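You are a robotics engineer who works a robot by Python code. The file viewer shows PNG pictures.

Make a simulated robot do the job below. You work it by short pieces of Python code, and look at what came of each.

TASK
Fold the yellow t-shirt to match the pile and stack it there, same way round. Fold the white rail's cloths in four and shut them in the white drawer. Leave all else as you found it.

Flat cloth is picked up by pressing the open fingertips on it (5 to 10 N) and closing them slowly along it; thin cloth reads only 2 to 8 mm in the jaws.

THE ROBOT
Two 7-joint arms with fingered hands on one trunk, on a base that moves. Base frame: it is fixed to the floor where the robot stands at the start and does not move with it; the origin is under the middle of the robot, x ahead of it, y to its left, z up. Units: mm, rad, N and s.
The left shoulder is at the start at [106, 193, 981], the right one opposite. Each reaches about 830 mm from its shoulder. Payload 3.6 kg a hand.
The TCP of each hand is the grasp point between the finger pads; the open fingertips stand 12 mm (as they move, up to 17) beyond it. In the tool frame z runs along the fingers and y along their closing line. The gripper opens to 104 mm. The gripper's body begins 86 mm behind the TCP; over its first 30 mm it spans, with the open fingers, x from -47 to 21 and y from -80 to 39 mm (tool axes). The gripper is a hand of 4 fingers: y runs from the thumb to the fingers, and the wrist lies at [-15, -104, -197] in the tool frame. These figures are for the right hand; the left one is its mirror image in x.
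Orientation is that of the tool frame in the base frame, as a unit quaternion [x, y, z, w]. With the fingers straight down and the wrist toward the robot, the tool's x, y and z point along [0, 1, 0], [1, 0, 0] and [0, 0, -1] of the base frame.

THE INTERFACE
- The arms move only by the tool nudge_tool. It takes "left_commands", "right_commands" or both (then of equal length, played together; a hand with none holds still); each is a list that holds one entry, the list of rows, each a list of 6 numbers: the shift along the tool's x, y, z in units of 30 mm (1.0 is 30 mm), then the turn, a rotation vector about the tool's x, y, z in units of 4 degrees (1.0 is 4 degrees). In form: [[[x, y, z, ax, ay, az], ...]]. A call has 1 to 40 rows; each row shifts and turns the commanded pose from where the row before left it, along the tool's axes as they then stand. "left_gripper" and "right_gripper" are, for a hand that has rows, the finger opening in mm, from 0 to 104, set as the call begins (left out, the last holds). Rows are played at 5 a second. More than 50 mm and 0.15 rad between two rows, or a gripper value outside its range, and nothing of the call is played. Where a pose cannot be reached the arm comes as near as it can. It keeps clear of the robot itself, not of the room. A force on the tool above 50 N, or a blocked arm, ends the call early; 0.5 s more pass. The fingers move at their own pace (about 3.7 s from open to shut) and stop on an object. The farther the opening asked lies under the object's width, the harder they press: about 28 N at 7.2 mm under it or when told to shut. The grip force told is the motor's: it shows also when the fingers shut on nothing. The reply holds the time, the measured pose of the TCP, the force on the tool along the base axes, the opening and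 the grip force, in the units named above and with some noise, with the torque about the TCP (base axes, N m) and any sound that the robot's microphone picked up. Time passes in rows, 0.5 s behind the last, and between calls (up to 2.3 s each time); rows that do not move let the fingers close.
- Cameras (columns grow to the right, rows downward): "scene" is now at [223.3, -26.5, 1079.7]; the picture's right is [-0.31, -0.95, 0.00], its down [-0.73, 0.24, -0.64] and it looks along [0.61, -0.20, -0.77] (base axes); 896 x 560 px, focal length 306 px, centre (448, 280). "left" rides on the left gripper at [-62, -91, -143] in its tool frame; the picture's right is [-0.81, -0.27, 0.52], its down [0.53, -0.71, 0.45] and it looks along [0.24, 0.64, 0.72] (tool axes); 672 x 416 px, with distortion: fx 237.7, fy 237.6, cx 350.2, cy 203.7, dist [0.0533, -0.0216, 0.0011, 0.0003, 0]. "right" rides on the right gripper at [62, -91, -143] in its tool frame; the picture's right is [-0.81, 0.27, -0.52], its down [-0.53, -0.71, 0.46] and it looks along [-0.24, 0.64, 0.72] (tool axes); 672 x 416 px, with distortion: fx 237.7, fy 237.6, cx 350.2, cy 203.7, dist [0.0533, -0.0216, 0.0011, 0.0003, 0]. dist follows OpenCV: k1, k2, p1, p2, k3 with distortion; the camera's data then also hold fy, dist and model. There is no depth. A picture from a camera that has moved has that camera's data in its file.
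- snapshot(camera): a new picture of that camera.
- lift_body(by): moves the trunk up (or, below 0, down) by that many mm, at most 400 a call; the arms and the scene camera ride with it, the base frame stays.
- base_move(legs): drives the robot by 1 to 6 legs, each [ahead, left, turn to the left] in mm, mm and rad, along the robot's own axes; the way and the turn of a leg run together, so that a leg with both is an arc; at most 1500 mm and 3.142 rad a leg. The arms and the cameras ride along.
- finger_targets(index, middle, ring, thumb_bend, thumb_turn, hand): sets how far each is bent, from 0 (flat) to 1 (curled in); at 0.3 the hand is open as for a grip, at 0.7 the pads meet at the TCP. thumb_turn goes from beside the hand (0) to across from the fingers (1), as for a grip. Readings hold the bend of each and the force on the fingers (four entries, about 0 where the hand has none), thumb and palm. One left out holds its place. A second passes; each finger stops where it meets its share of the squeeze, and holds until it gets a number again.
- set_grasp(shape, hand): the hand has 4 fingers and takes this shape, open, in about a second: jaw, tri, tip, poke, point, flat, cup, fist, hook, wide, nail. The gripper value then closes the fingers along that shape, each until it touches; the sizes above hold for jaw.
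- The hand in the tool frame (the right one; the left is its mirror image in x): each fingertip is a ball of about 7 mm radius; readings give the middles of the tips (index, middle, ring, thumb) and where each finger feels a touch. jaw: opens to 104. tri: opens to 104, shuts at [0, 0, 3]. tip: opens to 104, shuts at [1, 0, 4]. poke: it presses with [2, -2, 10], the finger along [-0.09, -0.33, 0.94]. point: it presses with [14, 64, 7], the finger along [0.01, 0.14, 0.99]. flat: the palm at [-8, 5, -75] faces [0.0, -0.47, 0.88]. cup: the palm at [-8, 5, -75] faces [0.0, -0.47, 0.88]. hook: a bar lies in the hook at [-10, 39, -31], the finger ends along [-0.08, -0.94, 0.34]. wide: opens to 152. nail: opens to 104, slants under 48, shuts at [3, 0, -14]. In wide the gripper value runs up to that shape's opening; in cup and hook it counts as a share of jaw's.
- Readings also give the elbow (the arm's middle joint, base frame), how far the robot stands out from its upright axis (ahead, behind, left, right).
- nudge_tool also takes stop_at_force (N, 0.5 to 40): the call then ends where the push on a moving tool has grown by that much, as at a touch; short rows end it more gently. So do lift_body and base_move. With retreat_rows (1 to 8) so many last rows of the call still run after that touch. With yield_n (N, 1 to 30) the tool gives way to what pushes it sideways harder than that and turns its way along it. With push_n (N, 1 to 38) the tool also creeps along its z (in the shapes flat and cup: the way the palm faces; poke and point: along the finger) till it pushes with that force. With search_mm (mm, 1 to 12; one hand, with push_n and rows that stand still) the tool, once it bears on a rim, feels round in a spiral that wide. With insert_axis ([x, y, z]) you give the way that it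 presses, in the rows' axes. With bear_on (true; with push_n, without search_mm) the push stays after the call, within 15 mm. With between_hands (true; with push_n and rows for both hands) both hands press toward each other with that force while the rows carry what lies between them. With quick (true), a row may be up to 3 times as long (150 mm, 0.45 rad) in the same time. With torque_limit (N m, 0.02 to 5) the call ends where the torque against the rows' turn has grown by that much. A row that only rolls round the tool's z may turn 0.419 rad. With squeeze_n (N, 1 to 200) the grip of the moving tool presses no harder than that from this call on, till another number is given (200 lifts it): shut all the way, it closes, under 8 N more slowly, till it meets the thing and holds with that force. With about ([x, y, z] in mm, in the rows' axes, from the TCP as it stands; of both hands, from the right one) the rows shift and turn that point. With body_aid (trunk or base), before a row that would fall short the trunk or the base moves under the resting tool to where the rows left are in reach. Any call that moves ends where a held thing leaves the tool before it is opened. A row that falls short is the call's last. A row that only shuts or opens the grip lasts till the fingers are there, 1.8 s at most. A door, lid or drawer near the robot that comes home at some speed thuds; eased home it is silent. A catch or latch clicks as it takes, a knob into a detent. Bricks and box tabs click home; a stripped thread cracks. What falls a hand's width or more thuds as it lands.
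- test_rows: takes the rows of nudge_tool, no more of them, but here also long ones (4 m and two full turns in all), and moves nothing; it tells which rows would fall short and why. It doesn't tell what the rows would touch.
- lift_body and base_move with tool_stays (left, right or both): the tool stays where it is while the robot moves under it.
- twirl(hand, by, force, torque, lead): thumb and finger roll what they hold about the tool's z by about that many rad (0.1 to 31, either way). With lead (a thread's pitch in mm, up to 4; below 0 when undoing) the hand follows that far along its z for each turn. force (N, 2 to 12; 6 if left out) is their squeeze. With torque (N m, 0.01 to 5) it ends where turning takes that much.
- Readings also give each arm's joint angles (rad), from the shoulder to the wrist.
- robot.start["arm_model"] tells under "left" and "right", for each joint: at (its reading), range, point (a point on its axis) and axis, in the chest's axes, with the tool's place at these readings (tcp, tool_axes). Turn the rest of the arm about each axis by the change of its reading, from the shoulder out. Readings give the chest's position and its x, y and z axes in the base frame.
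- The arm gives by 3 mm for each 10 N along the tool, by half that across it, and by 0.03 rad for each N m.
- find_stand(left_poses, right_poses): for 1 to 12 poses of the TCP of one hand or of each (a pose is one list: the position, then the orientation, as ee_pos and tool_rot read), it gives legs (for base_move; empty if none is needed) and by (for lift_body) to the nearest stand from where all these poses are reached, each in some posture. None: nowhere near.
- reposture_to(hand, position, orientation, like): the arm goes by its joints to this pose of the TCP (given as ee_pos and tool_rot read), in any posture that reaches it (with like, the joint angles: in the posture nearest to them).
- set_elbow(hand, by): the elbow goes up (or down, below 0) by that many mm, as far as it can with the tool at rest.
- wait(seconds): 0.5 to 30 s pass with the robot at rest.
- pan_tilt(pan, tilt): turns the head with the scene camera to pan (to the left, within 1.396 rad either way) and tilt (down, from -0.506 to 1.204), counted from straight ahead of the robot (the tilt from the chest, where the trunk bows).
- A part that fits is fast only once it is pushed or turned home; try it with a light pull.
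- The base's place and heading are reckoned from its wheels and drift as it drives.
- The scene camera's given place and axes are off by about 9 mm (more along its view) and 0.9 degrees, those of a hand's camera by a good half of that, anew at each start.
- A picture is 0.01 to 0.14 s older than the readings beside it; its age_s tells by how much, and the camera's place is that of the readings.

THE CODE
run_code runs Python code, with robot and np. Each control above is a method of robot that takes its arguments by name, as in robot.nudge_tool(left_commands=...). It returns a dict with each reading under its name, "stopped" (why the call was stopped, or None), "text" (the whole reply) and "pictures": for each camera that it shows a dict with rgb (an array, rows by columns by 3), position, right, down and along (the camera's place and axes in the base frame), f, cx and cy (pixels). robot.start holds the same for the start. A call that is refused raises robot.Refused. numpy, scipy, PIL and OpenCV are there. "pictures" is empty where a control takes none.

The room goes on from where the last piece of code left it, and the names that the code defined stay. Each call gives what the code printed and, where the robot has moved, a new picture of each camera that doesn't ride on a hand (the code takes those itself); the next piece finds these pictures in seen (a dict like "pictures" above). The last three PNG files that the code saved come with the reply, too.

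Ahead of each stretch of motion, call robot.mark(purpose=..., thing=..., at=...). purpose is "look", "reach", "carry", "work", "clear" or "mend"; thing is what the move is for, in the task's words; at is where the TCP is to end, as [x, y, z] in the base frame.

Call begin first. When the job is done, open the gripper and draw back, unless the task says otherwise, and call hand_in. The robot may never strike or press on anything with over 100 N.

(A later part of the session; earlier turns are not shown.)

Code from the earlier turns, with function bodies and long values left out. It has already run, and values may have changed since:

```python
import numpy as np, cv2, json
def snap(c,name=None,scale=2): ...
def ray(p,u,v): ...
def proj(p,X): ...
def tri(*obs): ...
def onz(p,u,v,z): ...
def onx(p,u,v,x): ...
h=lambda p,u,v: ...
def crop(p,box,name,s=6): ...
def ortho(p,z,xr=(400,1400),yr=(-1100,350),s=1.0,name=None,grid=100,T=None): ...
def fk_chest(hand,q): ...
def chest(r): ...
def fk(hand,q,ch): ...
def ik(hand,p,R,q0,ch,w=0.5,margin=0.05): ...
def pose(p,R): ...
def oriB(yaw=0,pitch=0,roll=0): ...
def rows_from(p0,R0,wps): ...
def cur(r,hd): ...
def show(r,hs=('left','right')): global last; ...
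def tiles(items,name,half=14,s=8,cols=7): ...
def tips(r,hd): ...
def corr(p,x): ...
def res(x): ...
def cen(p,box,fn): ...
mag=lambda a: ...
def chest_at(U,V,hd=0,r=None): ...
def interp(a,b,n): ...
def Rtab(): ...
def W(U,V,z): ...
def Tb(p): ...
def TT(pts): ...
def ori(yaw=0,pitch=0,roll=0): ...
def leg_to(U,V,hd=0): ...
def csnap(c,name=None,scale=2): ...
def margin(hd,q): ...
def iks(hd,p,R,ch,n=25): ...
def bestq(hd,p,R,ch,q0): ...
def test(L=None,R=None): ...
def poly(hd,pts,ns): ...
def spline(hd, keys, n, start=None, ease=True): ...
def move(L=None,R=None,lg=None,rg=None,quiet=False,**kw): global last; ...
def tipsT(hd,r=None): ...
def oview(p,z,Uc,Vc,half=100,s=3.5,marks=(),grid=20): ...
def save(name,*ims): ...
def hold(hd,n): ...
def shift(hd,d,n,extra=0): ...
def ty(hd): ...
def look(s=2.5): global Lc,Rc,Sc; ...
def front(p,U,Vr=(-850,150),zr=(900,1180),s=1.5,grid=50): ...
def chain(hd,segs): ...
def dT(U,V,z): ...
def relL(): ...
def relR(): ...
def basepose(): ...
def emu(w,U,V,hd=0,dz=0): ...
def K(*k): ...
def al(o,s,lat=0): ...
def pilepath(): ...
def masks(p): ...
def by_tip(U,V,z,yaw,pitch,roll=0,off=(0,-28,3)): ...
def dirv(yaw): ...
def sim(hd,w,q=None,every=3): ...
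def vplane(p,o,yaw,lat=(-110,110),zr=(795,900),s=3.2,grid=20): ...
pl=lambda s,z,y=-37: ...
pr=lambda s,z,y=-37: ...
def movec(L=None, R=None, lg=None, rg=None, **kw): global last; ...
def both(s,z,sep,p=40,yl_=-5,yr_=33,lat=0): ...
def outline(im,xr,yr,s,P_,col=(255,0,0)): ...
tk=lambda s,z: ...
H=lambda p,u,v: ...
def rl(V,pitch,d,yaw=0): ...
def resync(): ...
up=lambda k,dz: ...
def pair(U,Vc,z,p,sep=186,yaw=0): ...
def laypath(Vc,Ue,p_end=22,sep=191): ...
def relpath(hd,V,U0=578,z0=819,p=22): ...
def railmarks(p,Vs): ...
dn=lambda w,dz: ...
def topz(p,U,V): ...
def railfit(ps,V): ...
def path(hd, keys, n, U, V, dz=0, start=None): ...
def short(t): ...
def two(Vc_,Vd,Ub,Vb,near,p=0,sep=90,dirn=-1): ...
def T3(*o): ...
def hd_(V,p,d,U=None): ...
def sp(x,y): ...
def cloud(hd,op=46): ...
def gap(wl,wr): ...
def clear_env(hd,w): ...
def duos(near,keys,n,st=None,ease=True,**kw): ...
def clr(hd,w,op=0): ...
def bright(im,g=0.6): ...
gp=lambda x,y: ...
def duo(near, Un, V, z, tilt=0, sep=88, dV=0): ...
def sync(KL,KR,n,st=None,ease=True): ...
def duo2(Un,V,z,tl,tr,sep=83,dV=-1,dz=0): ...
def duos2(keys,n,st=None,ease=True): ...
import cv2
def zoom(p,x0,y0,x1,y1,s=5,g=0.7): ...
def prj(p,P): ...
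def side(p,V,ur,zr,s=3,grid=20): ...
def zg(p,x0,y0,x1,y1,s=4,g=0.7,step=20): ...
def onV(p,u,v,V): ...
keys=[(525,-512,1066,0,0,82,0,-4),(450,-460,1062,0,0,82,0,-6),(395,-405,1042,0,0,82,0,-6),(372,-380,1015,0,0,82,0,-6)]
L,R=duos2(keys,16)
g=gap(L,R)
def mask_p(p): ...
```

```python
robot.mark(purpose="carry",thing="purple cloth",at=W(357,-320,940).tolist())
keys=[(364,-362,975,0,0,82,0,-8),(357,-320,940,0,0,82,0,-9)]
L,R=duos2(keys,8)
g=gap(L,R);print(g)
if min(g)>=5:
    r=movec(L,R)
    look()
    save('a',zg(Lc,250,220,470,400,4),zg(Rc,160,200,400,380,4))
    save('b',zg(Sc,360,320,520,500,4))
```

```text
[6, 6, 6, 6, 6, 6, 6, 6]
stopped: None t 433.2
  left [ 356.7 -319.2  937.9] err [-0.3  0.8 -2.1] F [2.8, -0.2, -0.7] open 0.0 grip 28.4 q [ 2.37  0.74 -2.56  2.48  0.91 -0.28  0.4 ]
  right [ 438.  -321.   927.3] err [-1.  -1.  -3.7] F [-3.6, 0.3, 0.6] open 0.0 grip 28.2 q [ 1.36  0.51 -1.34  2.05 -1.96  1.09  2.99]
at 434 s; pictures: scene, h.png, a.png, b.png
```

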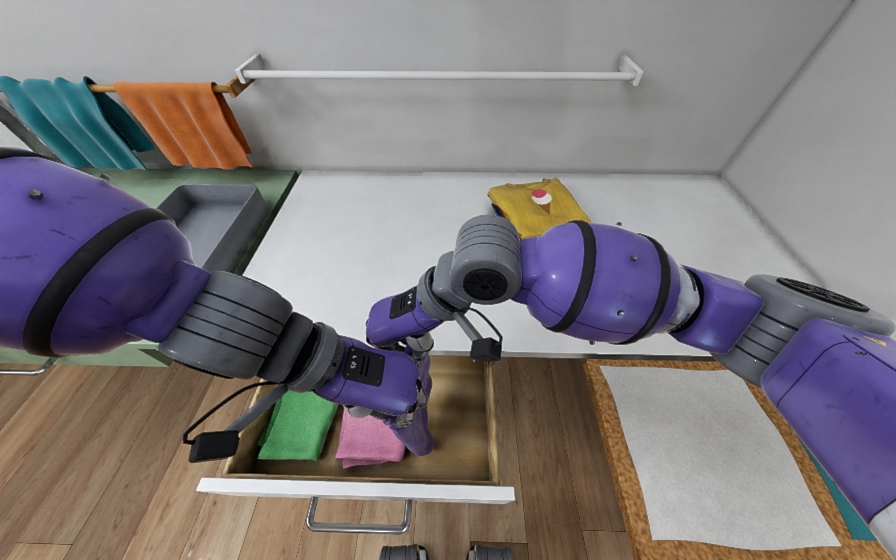

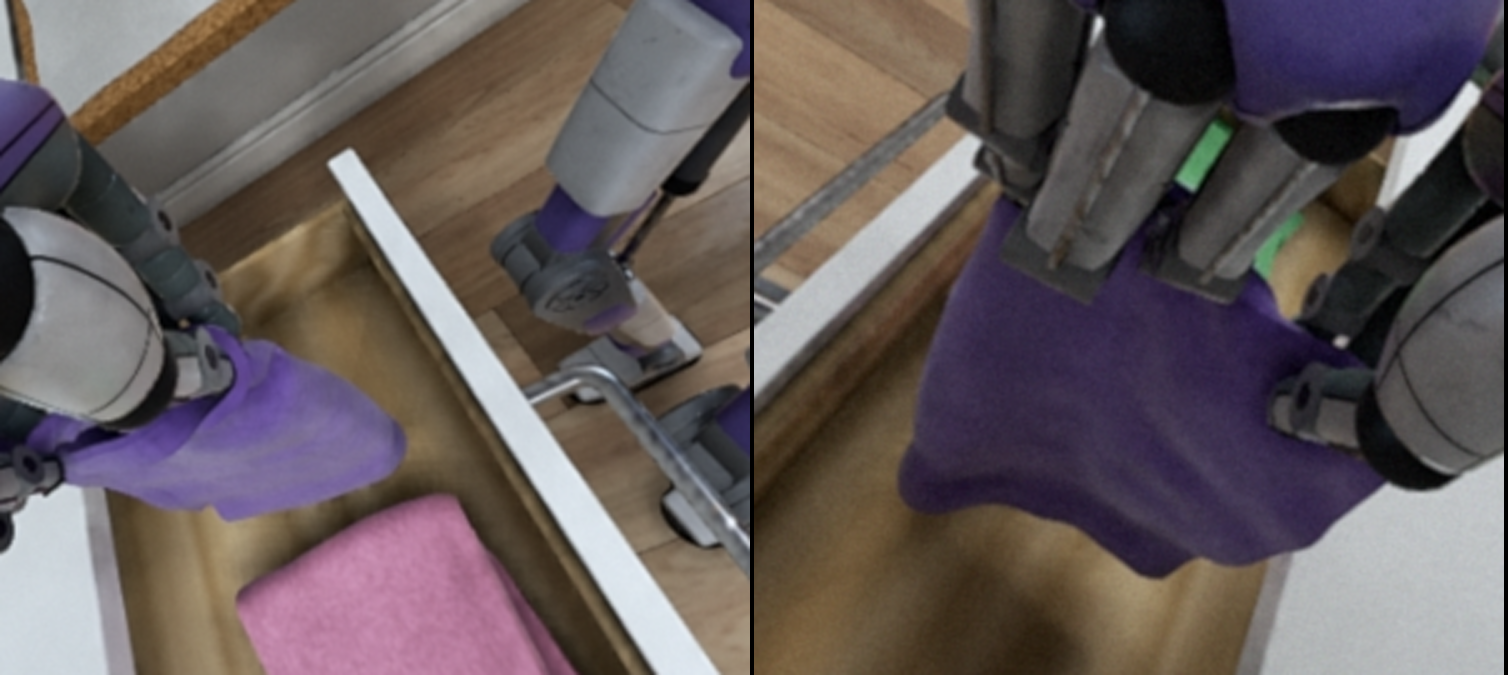

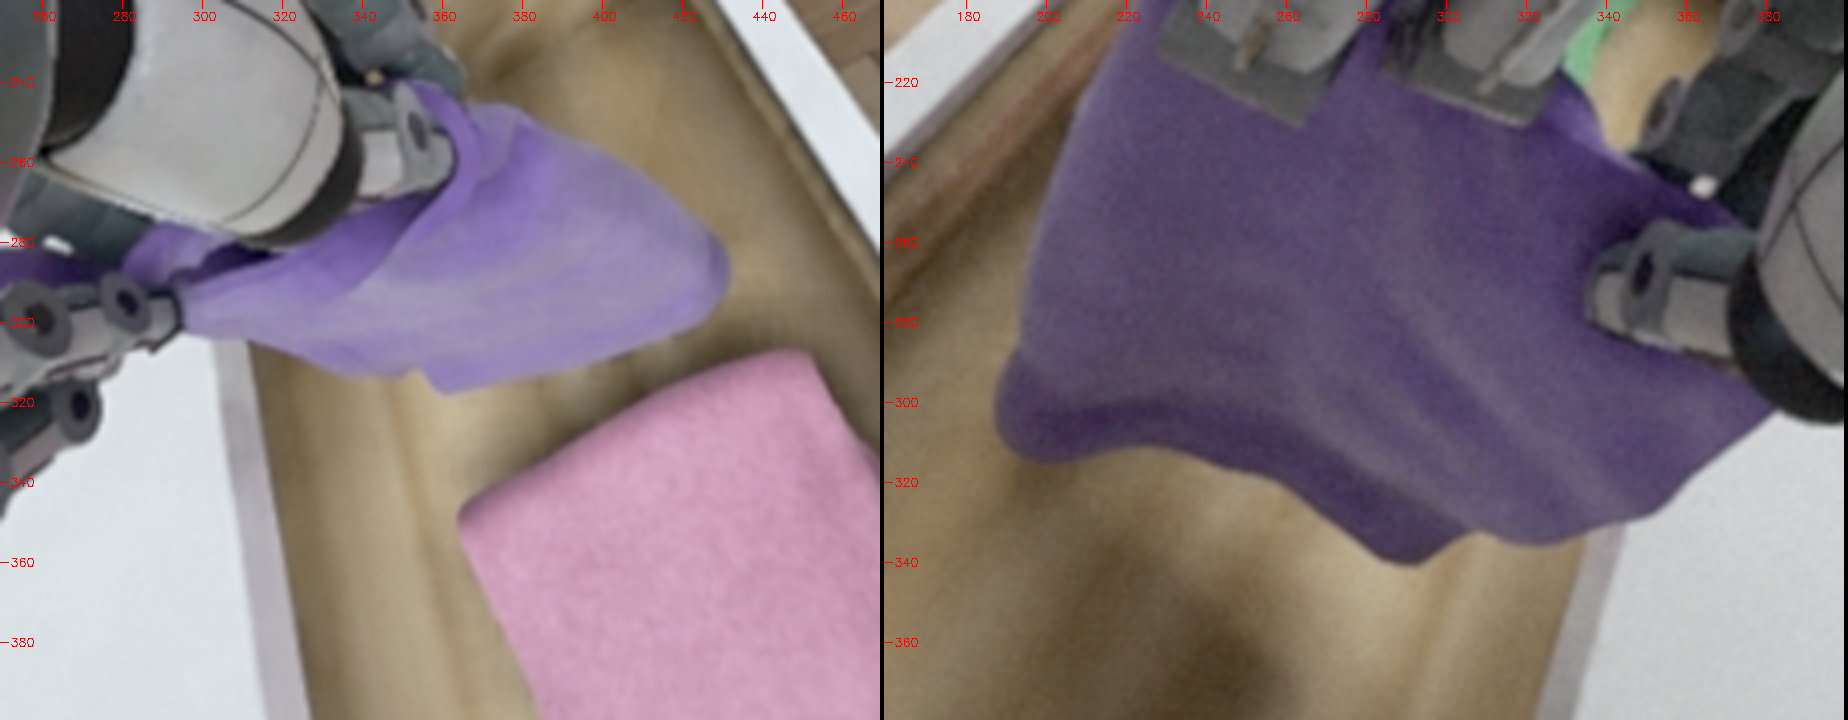

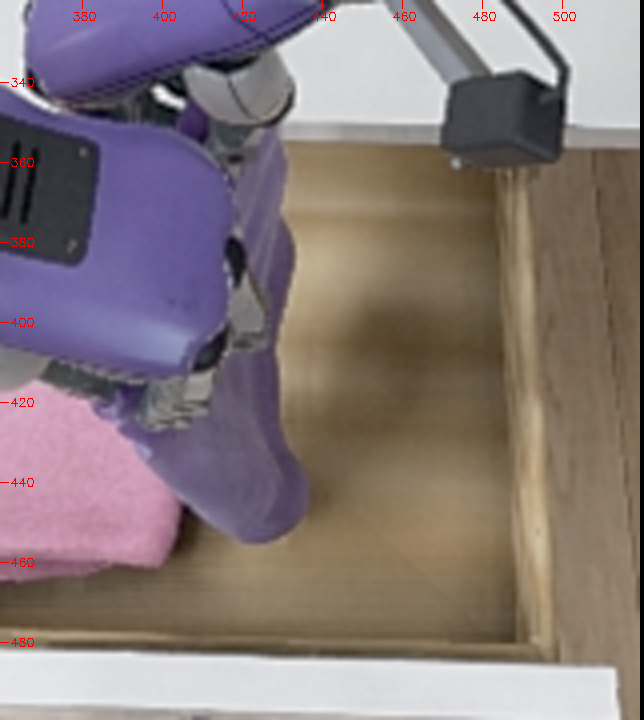

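```python
print('near bottom L,S',T3((Lc,431,287),(Sc,424,455)))
print('near bottom R,S',T3((Rc,192,311),(Sc,434,448)))
print('far bottom L,R',T3((Lc,361,317),(Rc,291,340)))
print('far bottom R,S',T3((Rc,291,340),(Sc,433,383)))
print('pink nose',T3((Lc,448,308),(Sc,402,460)), Tb(onz(Lc,448,308,698)),Tb(onz(Lc,364,349,698)))
save('a',oview(Lc,685,410,-370,half=130,s=3),oview(Rc,685,410,-370,half=130,s=3))
save('b',oview(Sc,685,410,-370,half=130,s=3))
```

```text
near bottom L,S (array([ 352.7, -341.3,  673.7]), [2.0, 2.0])
near bottom R,S (array([ 360.6, -363.3,  681.5]), [2.7, 2.7])
far bottom L,R (array([ 494.5, -351. ,  669. ]), [3.4, 3.4])
far bottom R,S (array([ 489.4, -354. ,  687.8]), [2.8, 2.8])
pink nose (array([ 342.7, -301.5,  690.3]), [2.7, 2.7]) [ 344.6 -300.3  698. ] [ 488.8 -300.1  698. ]
at 434 s; pictures: a.png, b.png
```

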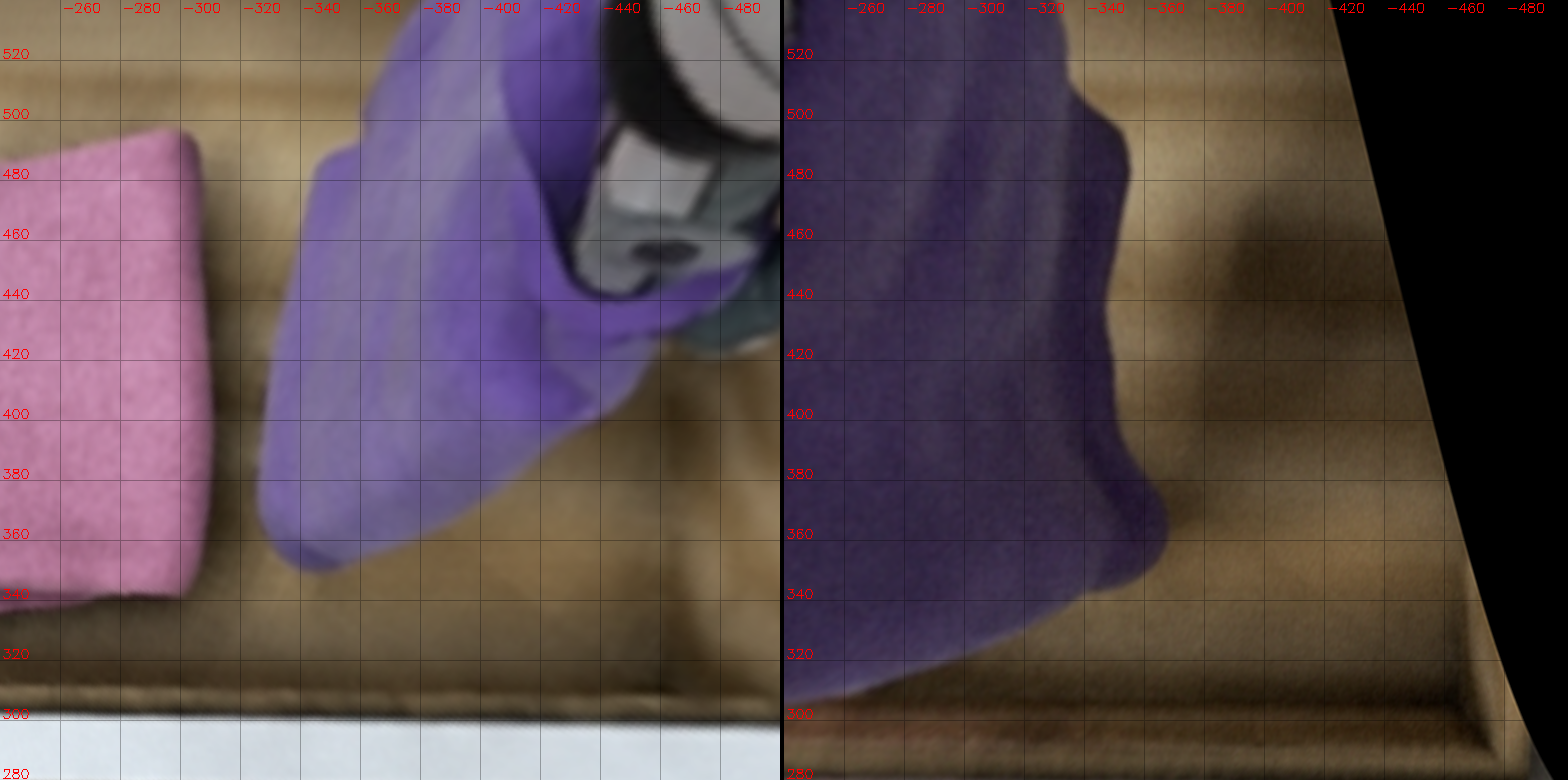

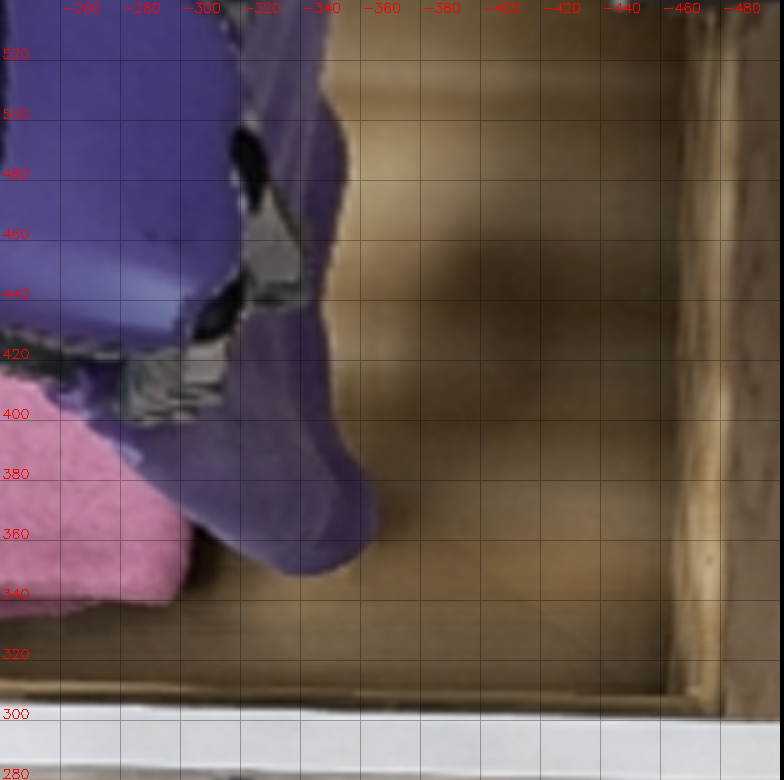

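```python
robot.mark(purpose="work",thing="purple cloth",at=W(356,-378,872).tolist())
keys=[(357,-300,941,0,0,81,0,-9),(357,-300,932,0,0,81,0,-9),(356,-330,918,2,2,81,0,-9),(356,-364,900,-2,-2,81,-1,-9),(356,-378,872,-9,-9,81,-2,-9)]
L,R=duos2(keys,16)
g=gap(L,R);print(g)
print([np.round(Tb(x[0])[1:],0).tolist() for x in L])
print(clr('left',L),clr('right',R))
print(test(L,R))
```

```text
[6, 5, 5, 5, 5, 5, 5, 5, 5, 5, 5, 5, 5, 5, 5, 5]
[[-312.0, 941.0], [-305.0, 941.0], [-300.0, 941.0], [-300.0, 935.0], [-302.0, 928.0], [-311.0, 924.0], [-324.0, 920.0], [-334.0, 916.0], [-344.0, 912.0], [-354.0, 907.0], [-362.0, 902.0], [-367.0, 896.0], [-371.0, 890.0], [-374.0, 883.0], [-377.0, 877.0], [-378.0, 872.0]]
{'panel': 98, 'table': 128, 'wl': 296, 'wr': 131, 'floor': 179, 'side': 243} {'panel': 144, 'table': 60, 'wl': 312, 'wr': 122, 'floor': 170, 'side': 210}
every row is in reach
at 434 s; pictures: scene
```

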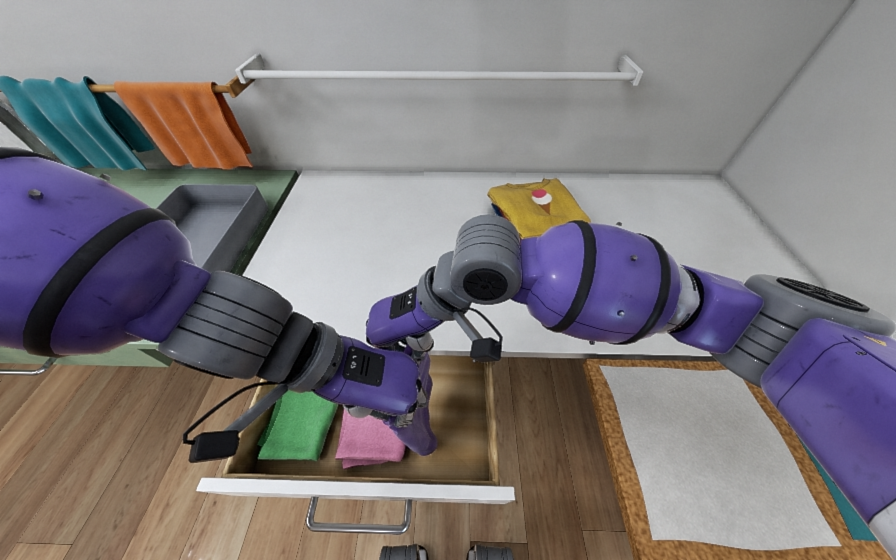

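```python
r=movec(L,R)
look()
def dv(z=688):
    save('a',oview(Lc,z,410,-370,half=130,s=3),oview(Rc,z,410,-370,half=130,s=3))
    save('b',zg(Sc,370,320,530,500,4),zg(Lc,300,180,500,360,4))
dv()
```

```text
stopped: None t 438.9
  left [ 355.9 -376.5  869.4] err [-0.1  1.5 -2.6] F [2.1, -0.3, -0.7] open 0.0 grip 27.7 q [ 1.72  0.8  -2.14  2.3   0.75 -0.38  0.25]
  right [ 436.7 -381.2  859.5] err [-0.3 -1.2 -3.5] F [-3.2, 0.3, 0.2] open 0.0 grip 27.9 q [ 1.26  0.6  -1.38  2.01 -2.04  1.14  2.89]
at 439 s; pictures: scene, h.png, a.png, b.png
```

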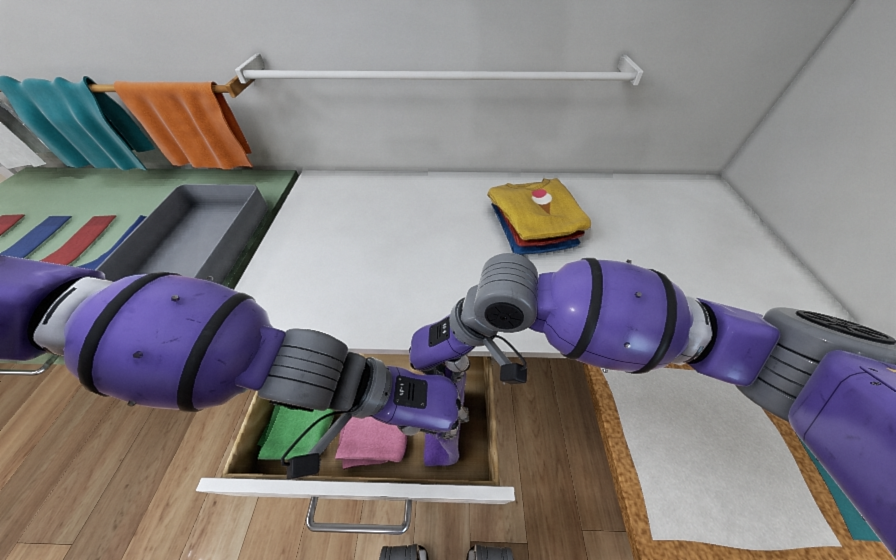

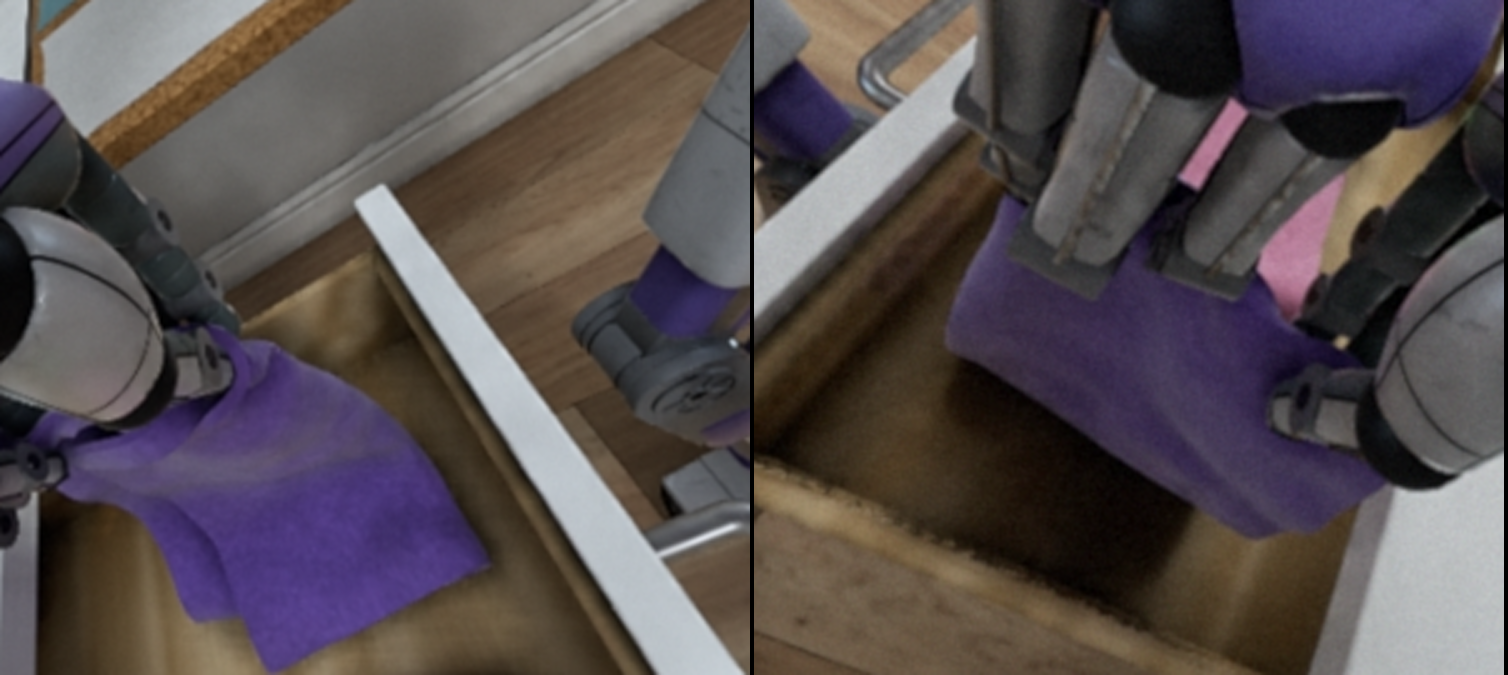

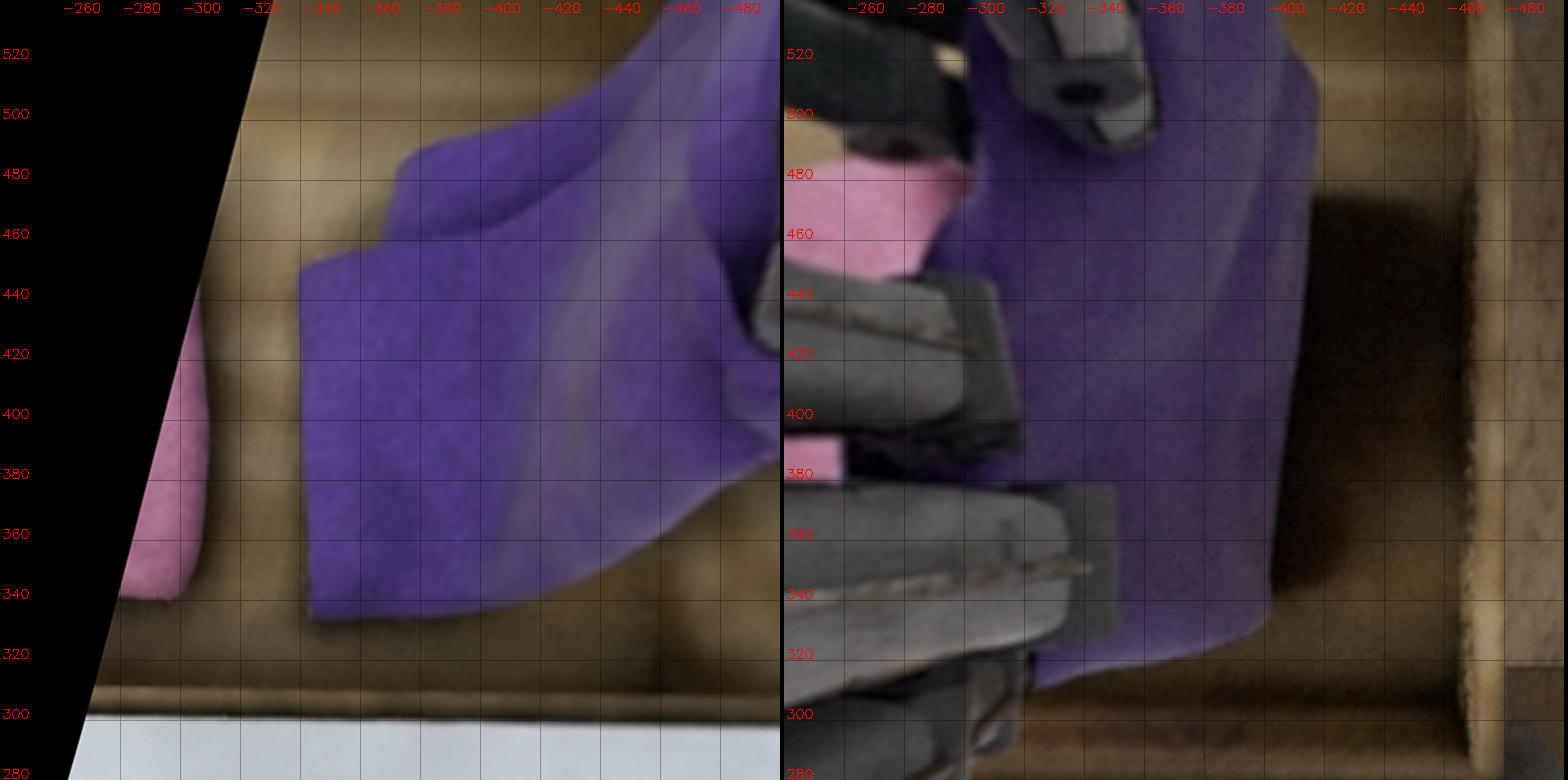

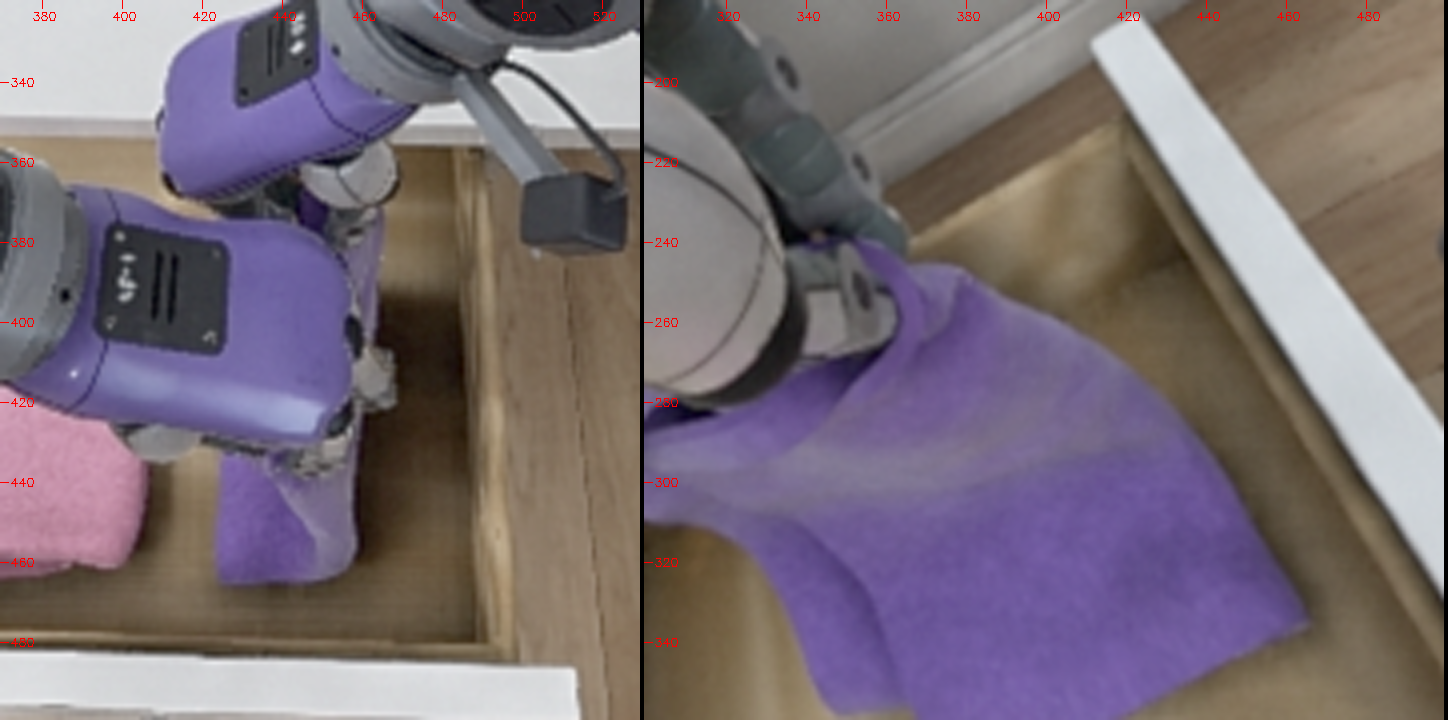

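```python
ims=[robot.snapshot(camera='left')['pictures']['left'] for _ in range(4)]
avg=dict(ims[0]);avg['rgb']=np.mean([p['rgb'] for p in ims],0).astype(np.uint8)
im=zg(avg,300,280,480,400,8,g=0.8)
lab=cv2.cvtColor(im,cv2.COLOR_RGB2LAB);lab[...,0]=cv2.createCLAHE(3,(3,3)).apply(lab[...,0])
save('a',cv2.cvtColor(lab,cv2.COLOR_LAB2RGB))
```

```text
at 439 s; pictures: a.png
```

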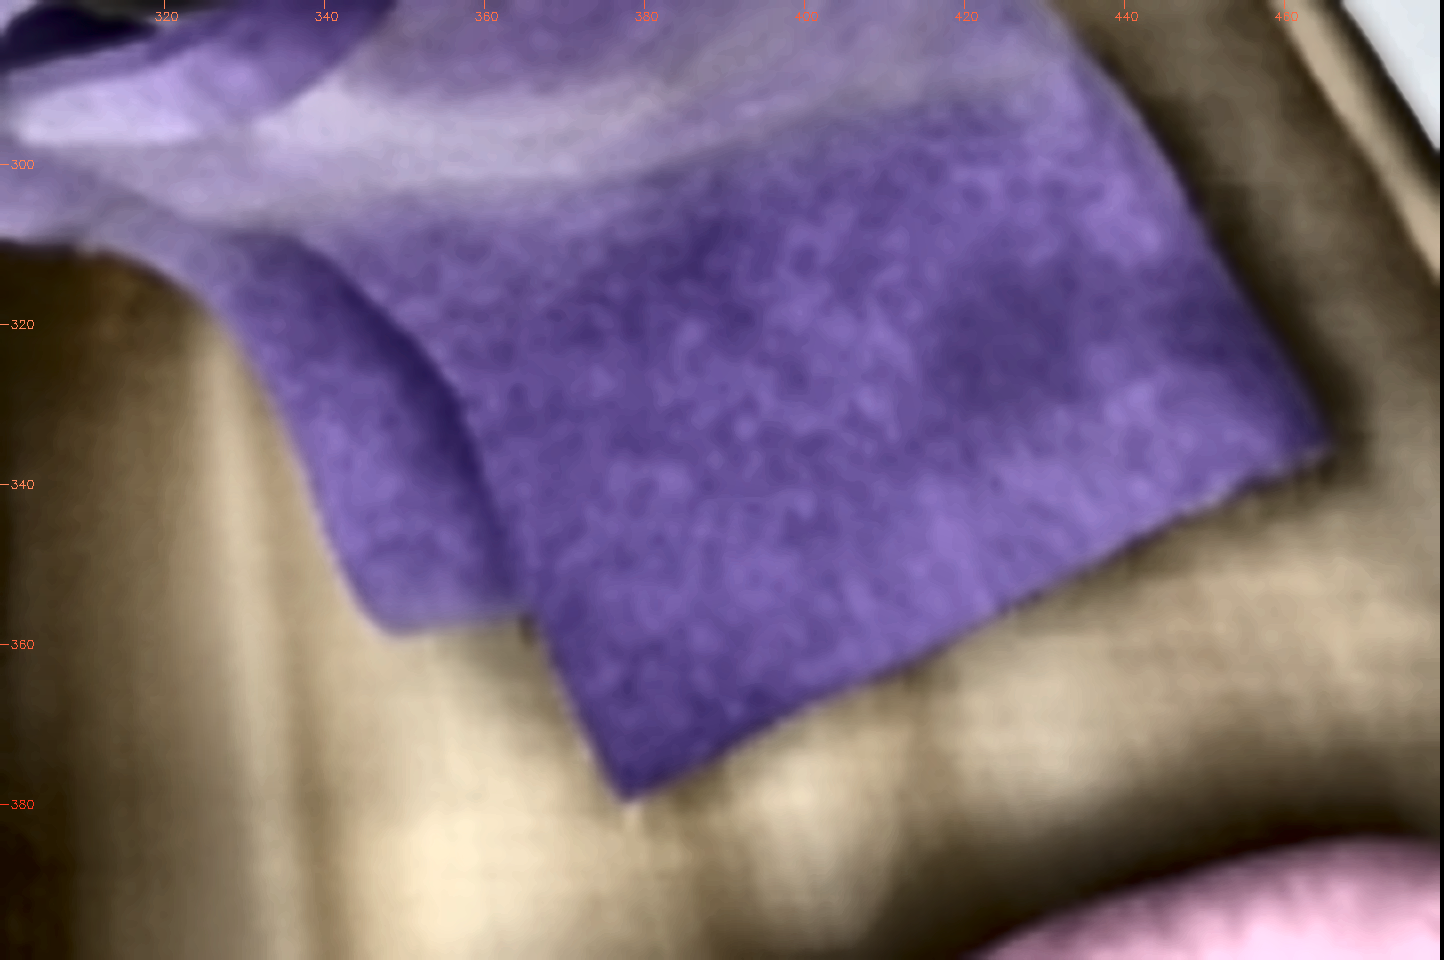

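```python
robot.mark(purpose="mend",thing="purple cloth",at=W(366,-282,968).tolist())
keys=[(357,-366,920,-3,-3,81,-1,-9),(362,-340,962,0,0,81,0,-8),(365,-310,968,0,0,81,0,-8),(366,-282,968,0,0,81,0,-8)]
L,R=duos2(keys,14)
g=gap(L,R);print(g)
t_=test(L,R);print(t_)
if min(g)>=5 and 'every row' in t_:
    r=movec(L,R)
    look()
    save('a',zg(Lc,280,220,470,400,4),zg(Rc,160,200,400,380,4))
    save('b',zg(Sc,330,320,490,500,4))
```

```text
[5, 5, 5, 5, 5, 5, 5, 5, 5, 5, 5, 5, 5, 5]
every row is in reach
stopped: None t 442.5
  left [ 366.5 -282.5  965.8] err [ 0.5 -0.5 -2.2] F [1.3, 0.1, -0.6] open 0.0 grip 28.1 q [ 2.13  1.15 -2.14  2.49  1.51 -0.65 -0.33]
  right [ 446.2 -283.3  956.1] err [-0.8 -1.3 -3.9] F [-1.4, 0.1, 0.1] open 0.0 grip 27.7 q [ 1.33  0.35 -1.22  1.98 -1.98  1.25  3.01]
at 443 s; pictures: scene, h.png, a.png, b.png
```

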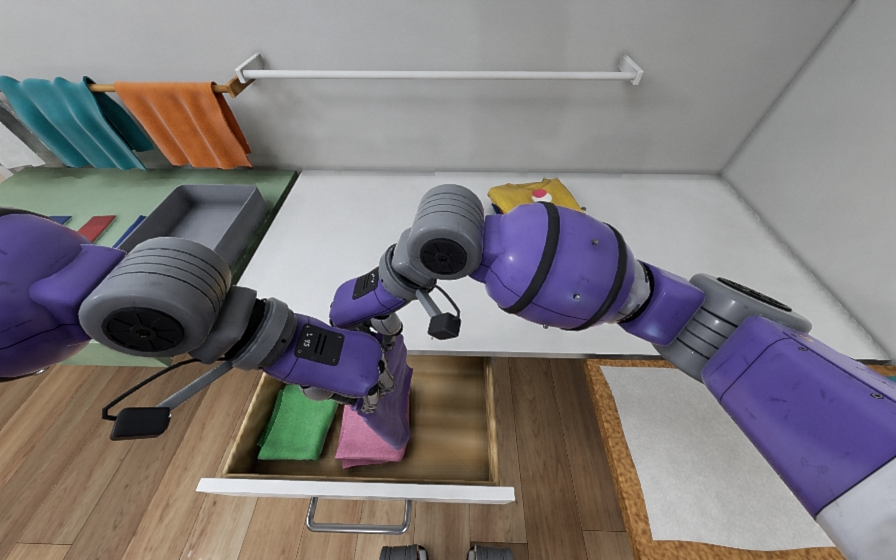

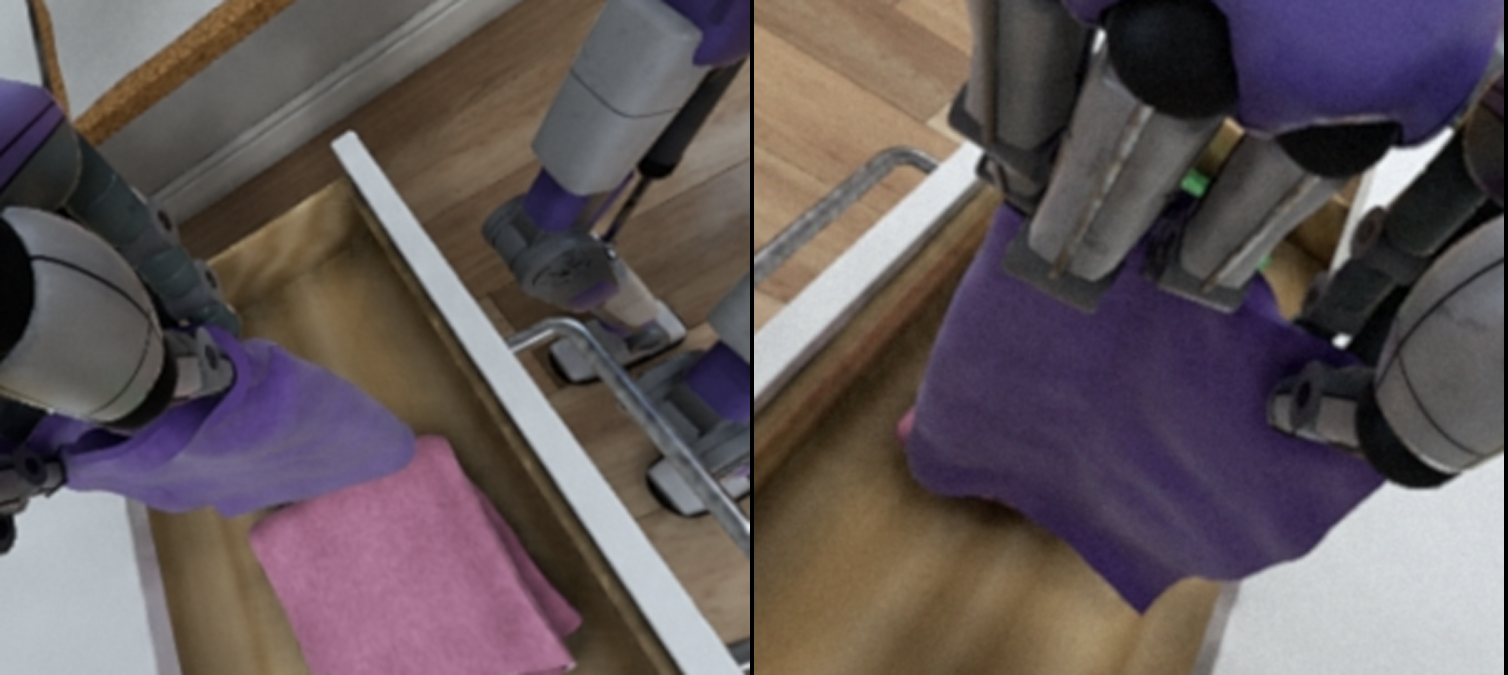

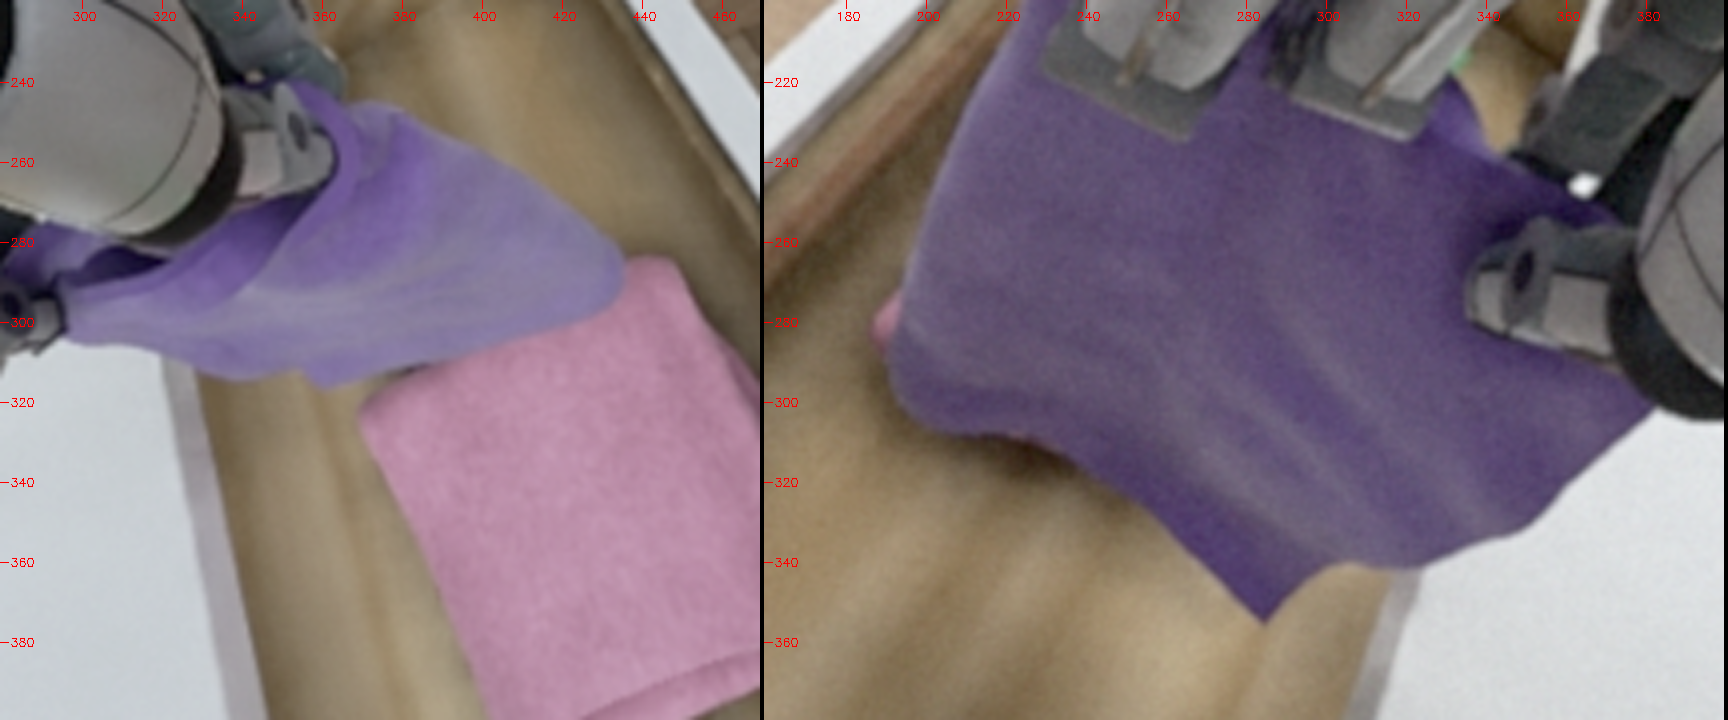

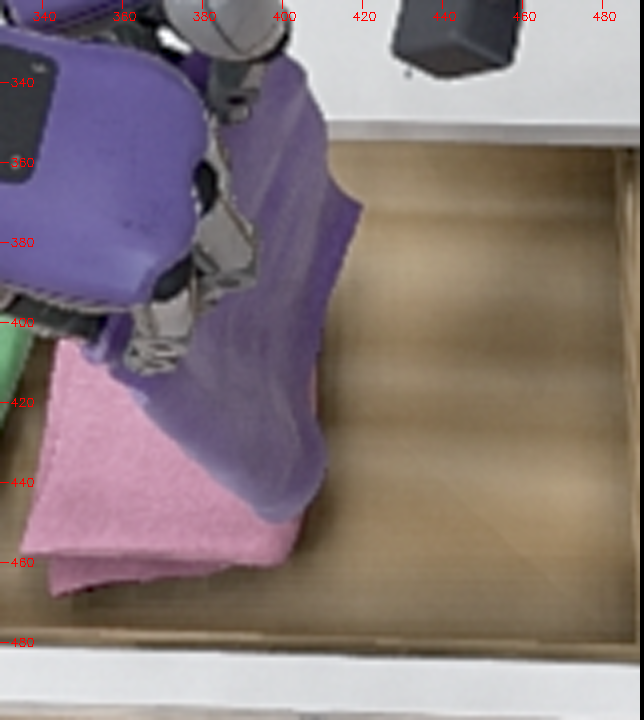

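```python
look()
print('outer far corner',T3((Rc,285,355),(Sc,419,371)))
print('near bottom',T3((Lc,435,287),(Sc,398,449)))
for z in (700,710,720,740): print(z,'inner corner?',Tb(onz(Lc,360,316,z)))
save('a',zg(Lc,280,220,470,400,4),zg(Rc,160,200,400,380,4))
```

```text
outer far corner (array([ 496.3, -330.9,  731.1]), [3.5, 3.5])
near bottom (array([ 355. , -296.9,  721.5]), [1.6, 1.6])
700 inner corner? [ 501.1 -316.7  700. ]
710 inner corner? [ 496.4 -313.7  710. ]
720 inner corner? [ 491.7 -310.6  720. ]
740 inner corner? [ 482.2 -304.6  740. ]
at 444 s; pictures: h.png, a.png
```

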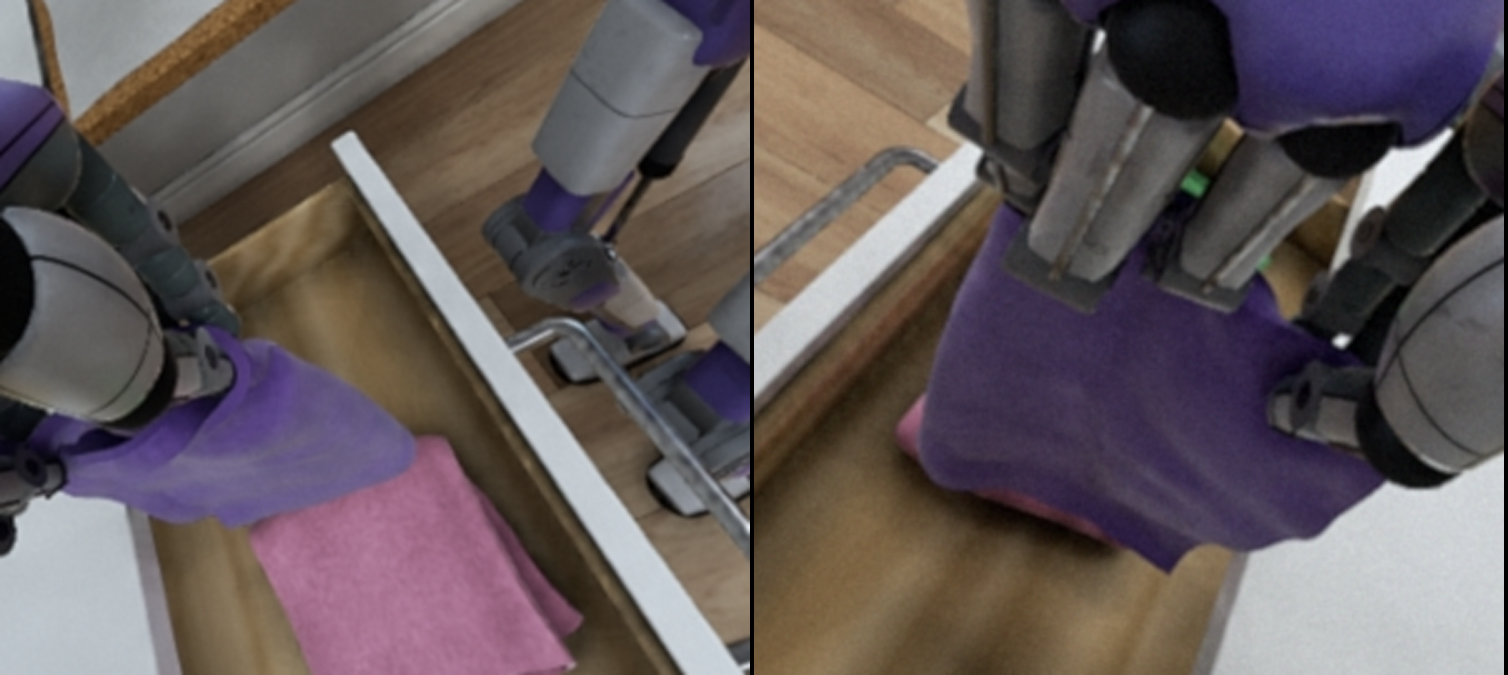

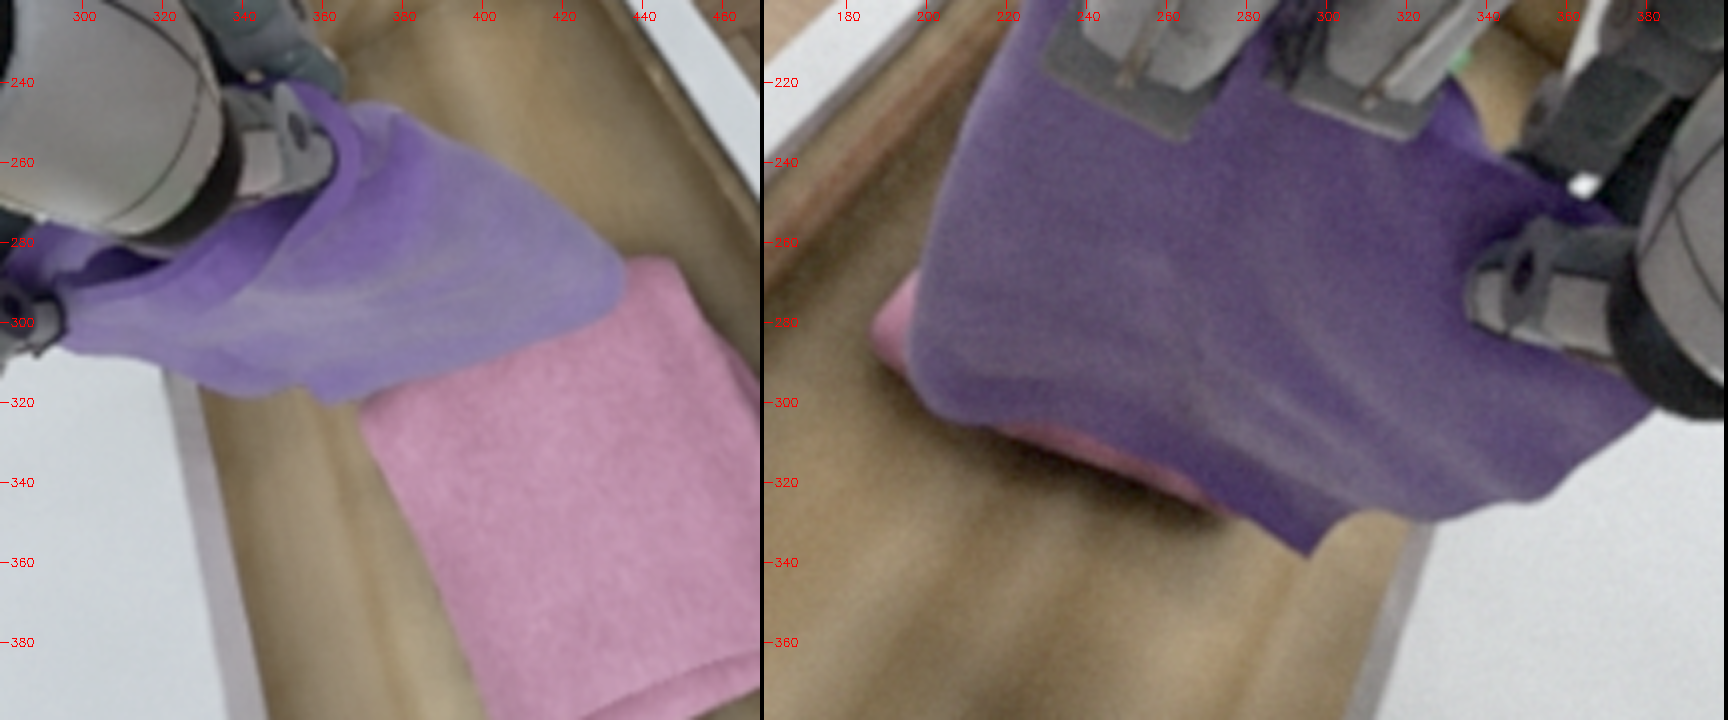

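```python
robot.mark(purpose="work",thing="purple cloth",at=W(358,-372,865).tolist())
keys=[(364,-282,950,0,0,81,0,-8),(362,-290,937,1,1,81,0,-8),(361,-310,925,2,2,81,0,-8),(360,-338,910,1,1,81,0,-8),(359,-360,890,-3,-3,81,-1,-8),(358,-372,865,-9,-9,81,-2,-8)]
L,R=duos2(keys,18)
g=gap(L,R);print(g)
print([np.round(Tb(x[0])[1:],0).tolist() for x in L])
t_=test(L,R);print(t_)
if min(g)>=5 and 'every row' in t_:
    r=movec(L,R)
    look();dv()
```

```text
[5, 5, 5, 5, 5, 5, 5, 5, 5, 5, 5, 5, 5, 5, 5, 5, 5, 5]
[[-282.0, 963.0], [-282.0, 957.0], [-282.0, 951.0], [-284.0, 944.0], [-290.0, 937.0], [-297.0, 932.0], [-306.0, 927.0], [-316.0, 922.0], [-325.0, 917.0], [-334.0, 912.0], [-343.0, 907.0], [-350.0, 900.0], [-357.0, 894.0], [-362.0, 888.0], [-366.0, 881.0], [-368.0, 875.0], [-371.0, 870.0], [-372.0, 865.0]]
every row is in reach
stopped: None t 447.8
  left [ 357.9 -371.7  862.1] err [-0.1  0.3 -2.9] F [1.8, 0.0, -0.2] open 0.0 grip 28.4 q [ 1.64  0.84 -2.06  2.28  0.85 -0.4   0.1 ]
  right [ 438.7 -375.5  853.7] err [-0.3 -1.5 -3.3] F [-2.4, 0.4, 0.0] open 0.0 grip 28.4 q [ 1.18  0.56 -1.31  1.98 -2.07  1.18  2.84]
at 448 s; pictures: scene, h.png, a.png, b.png
```

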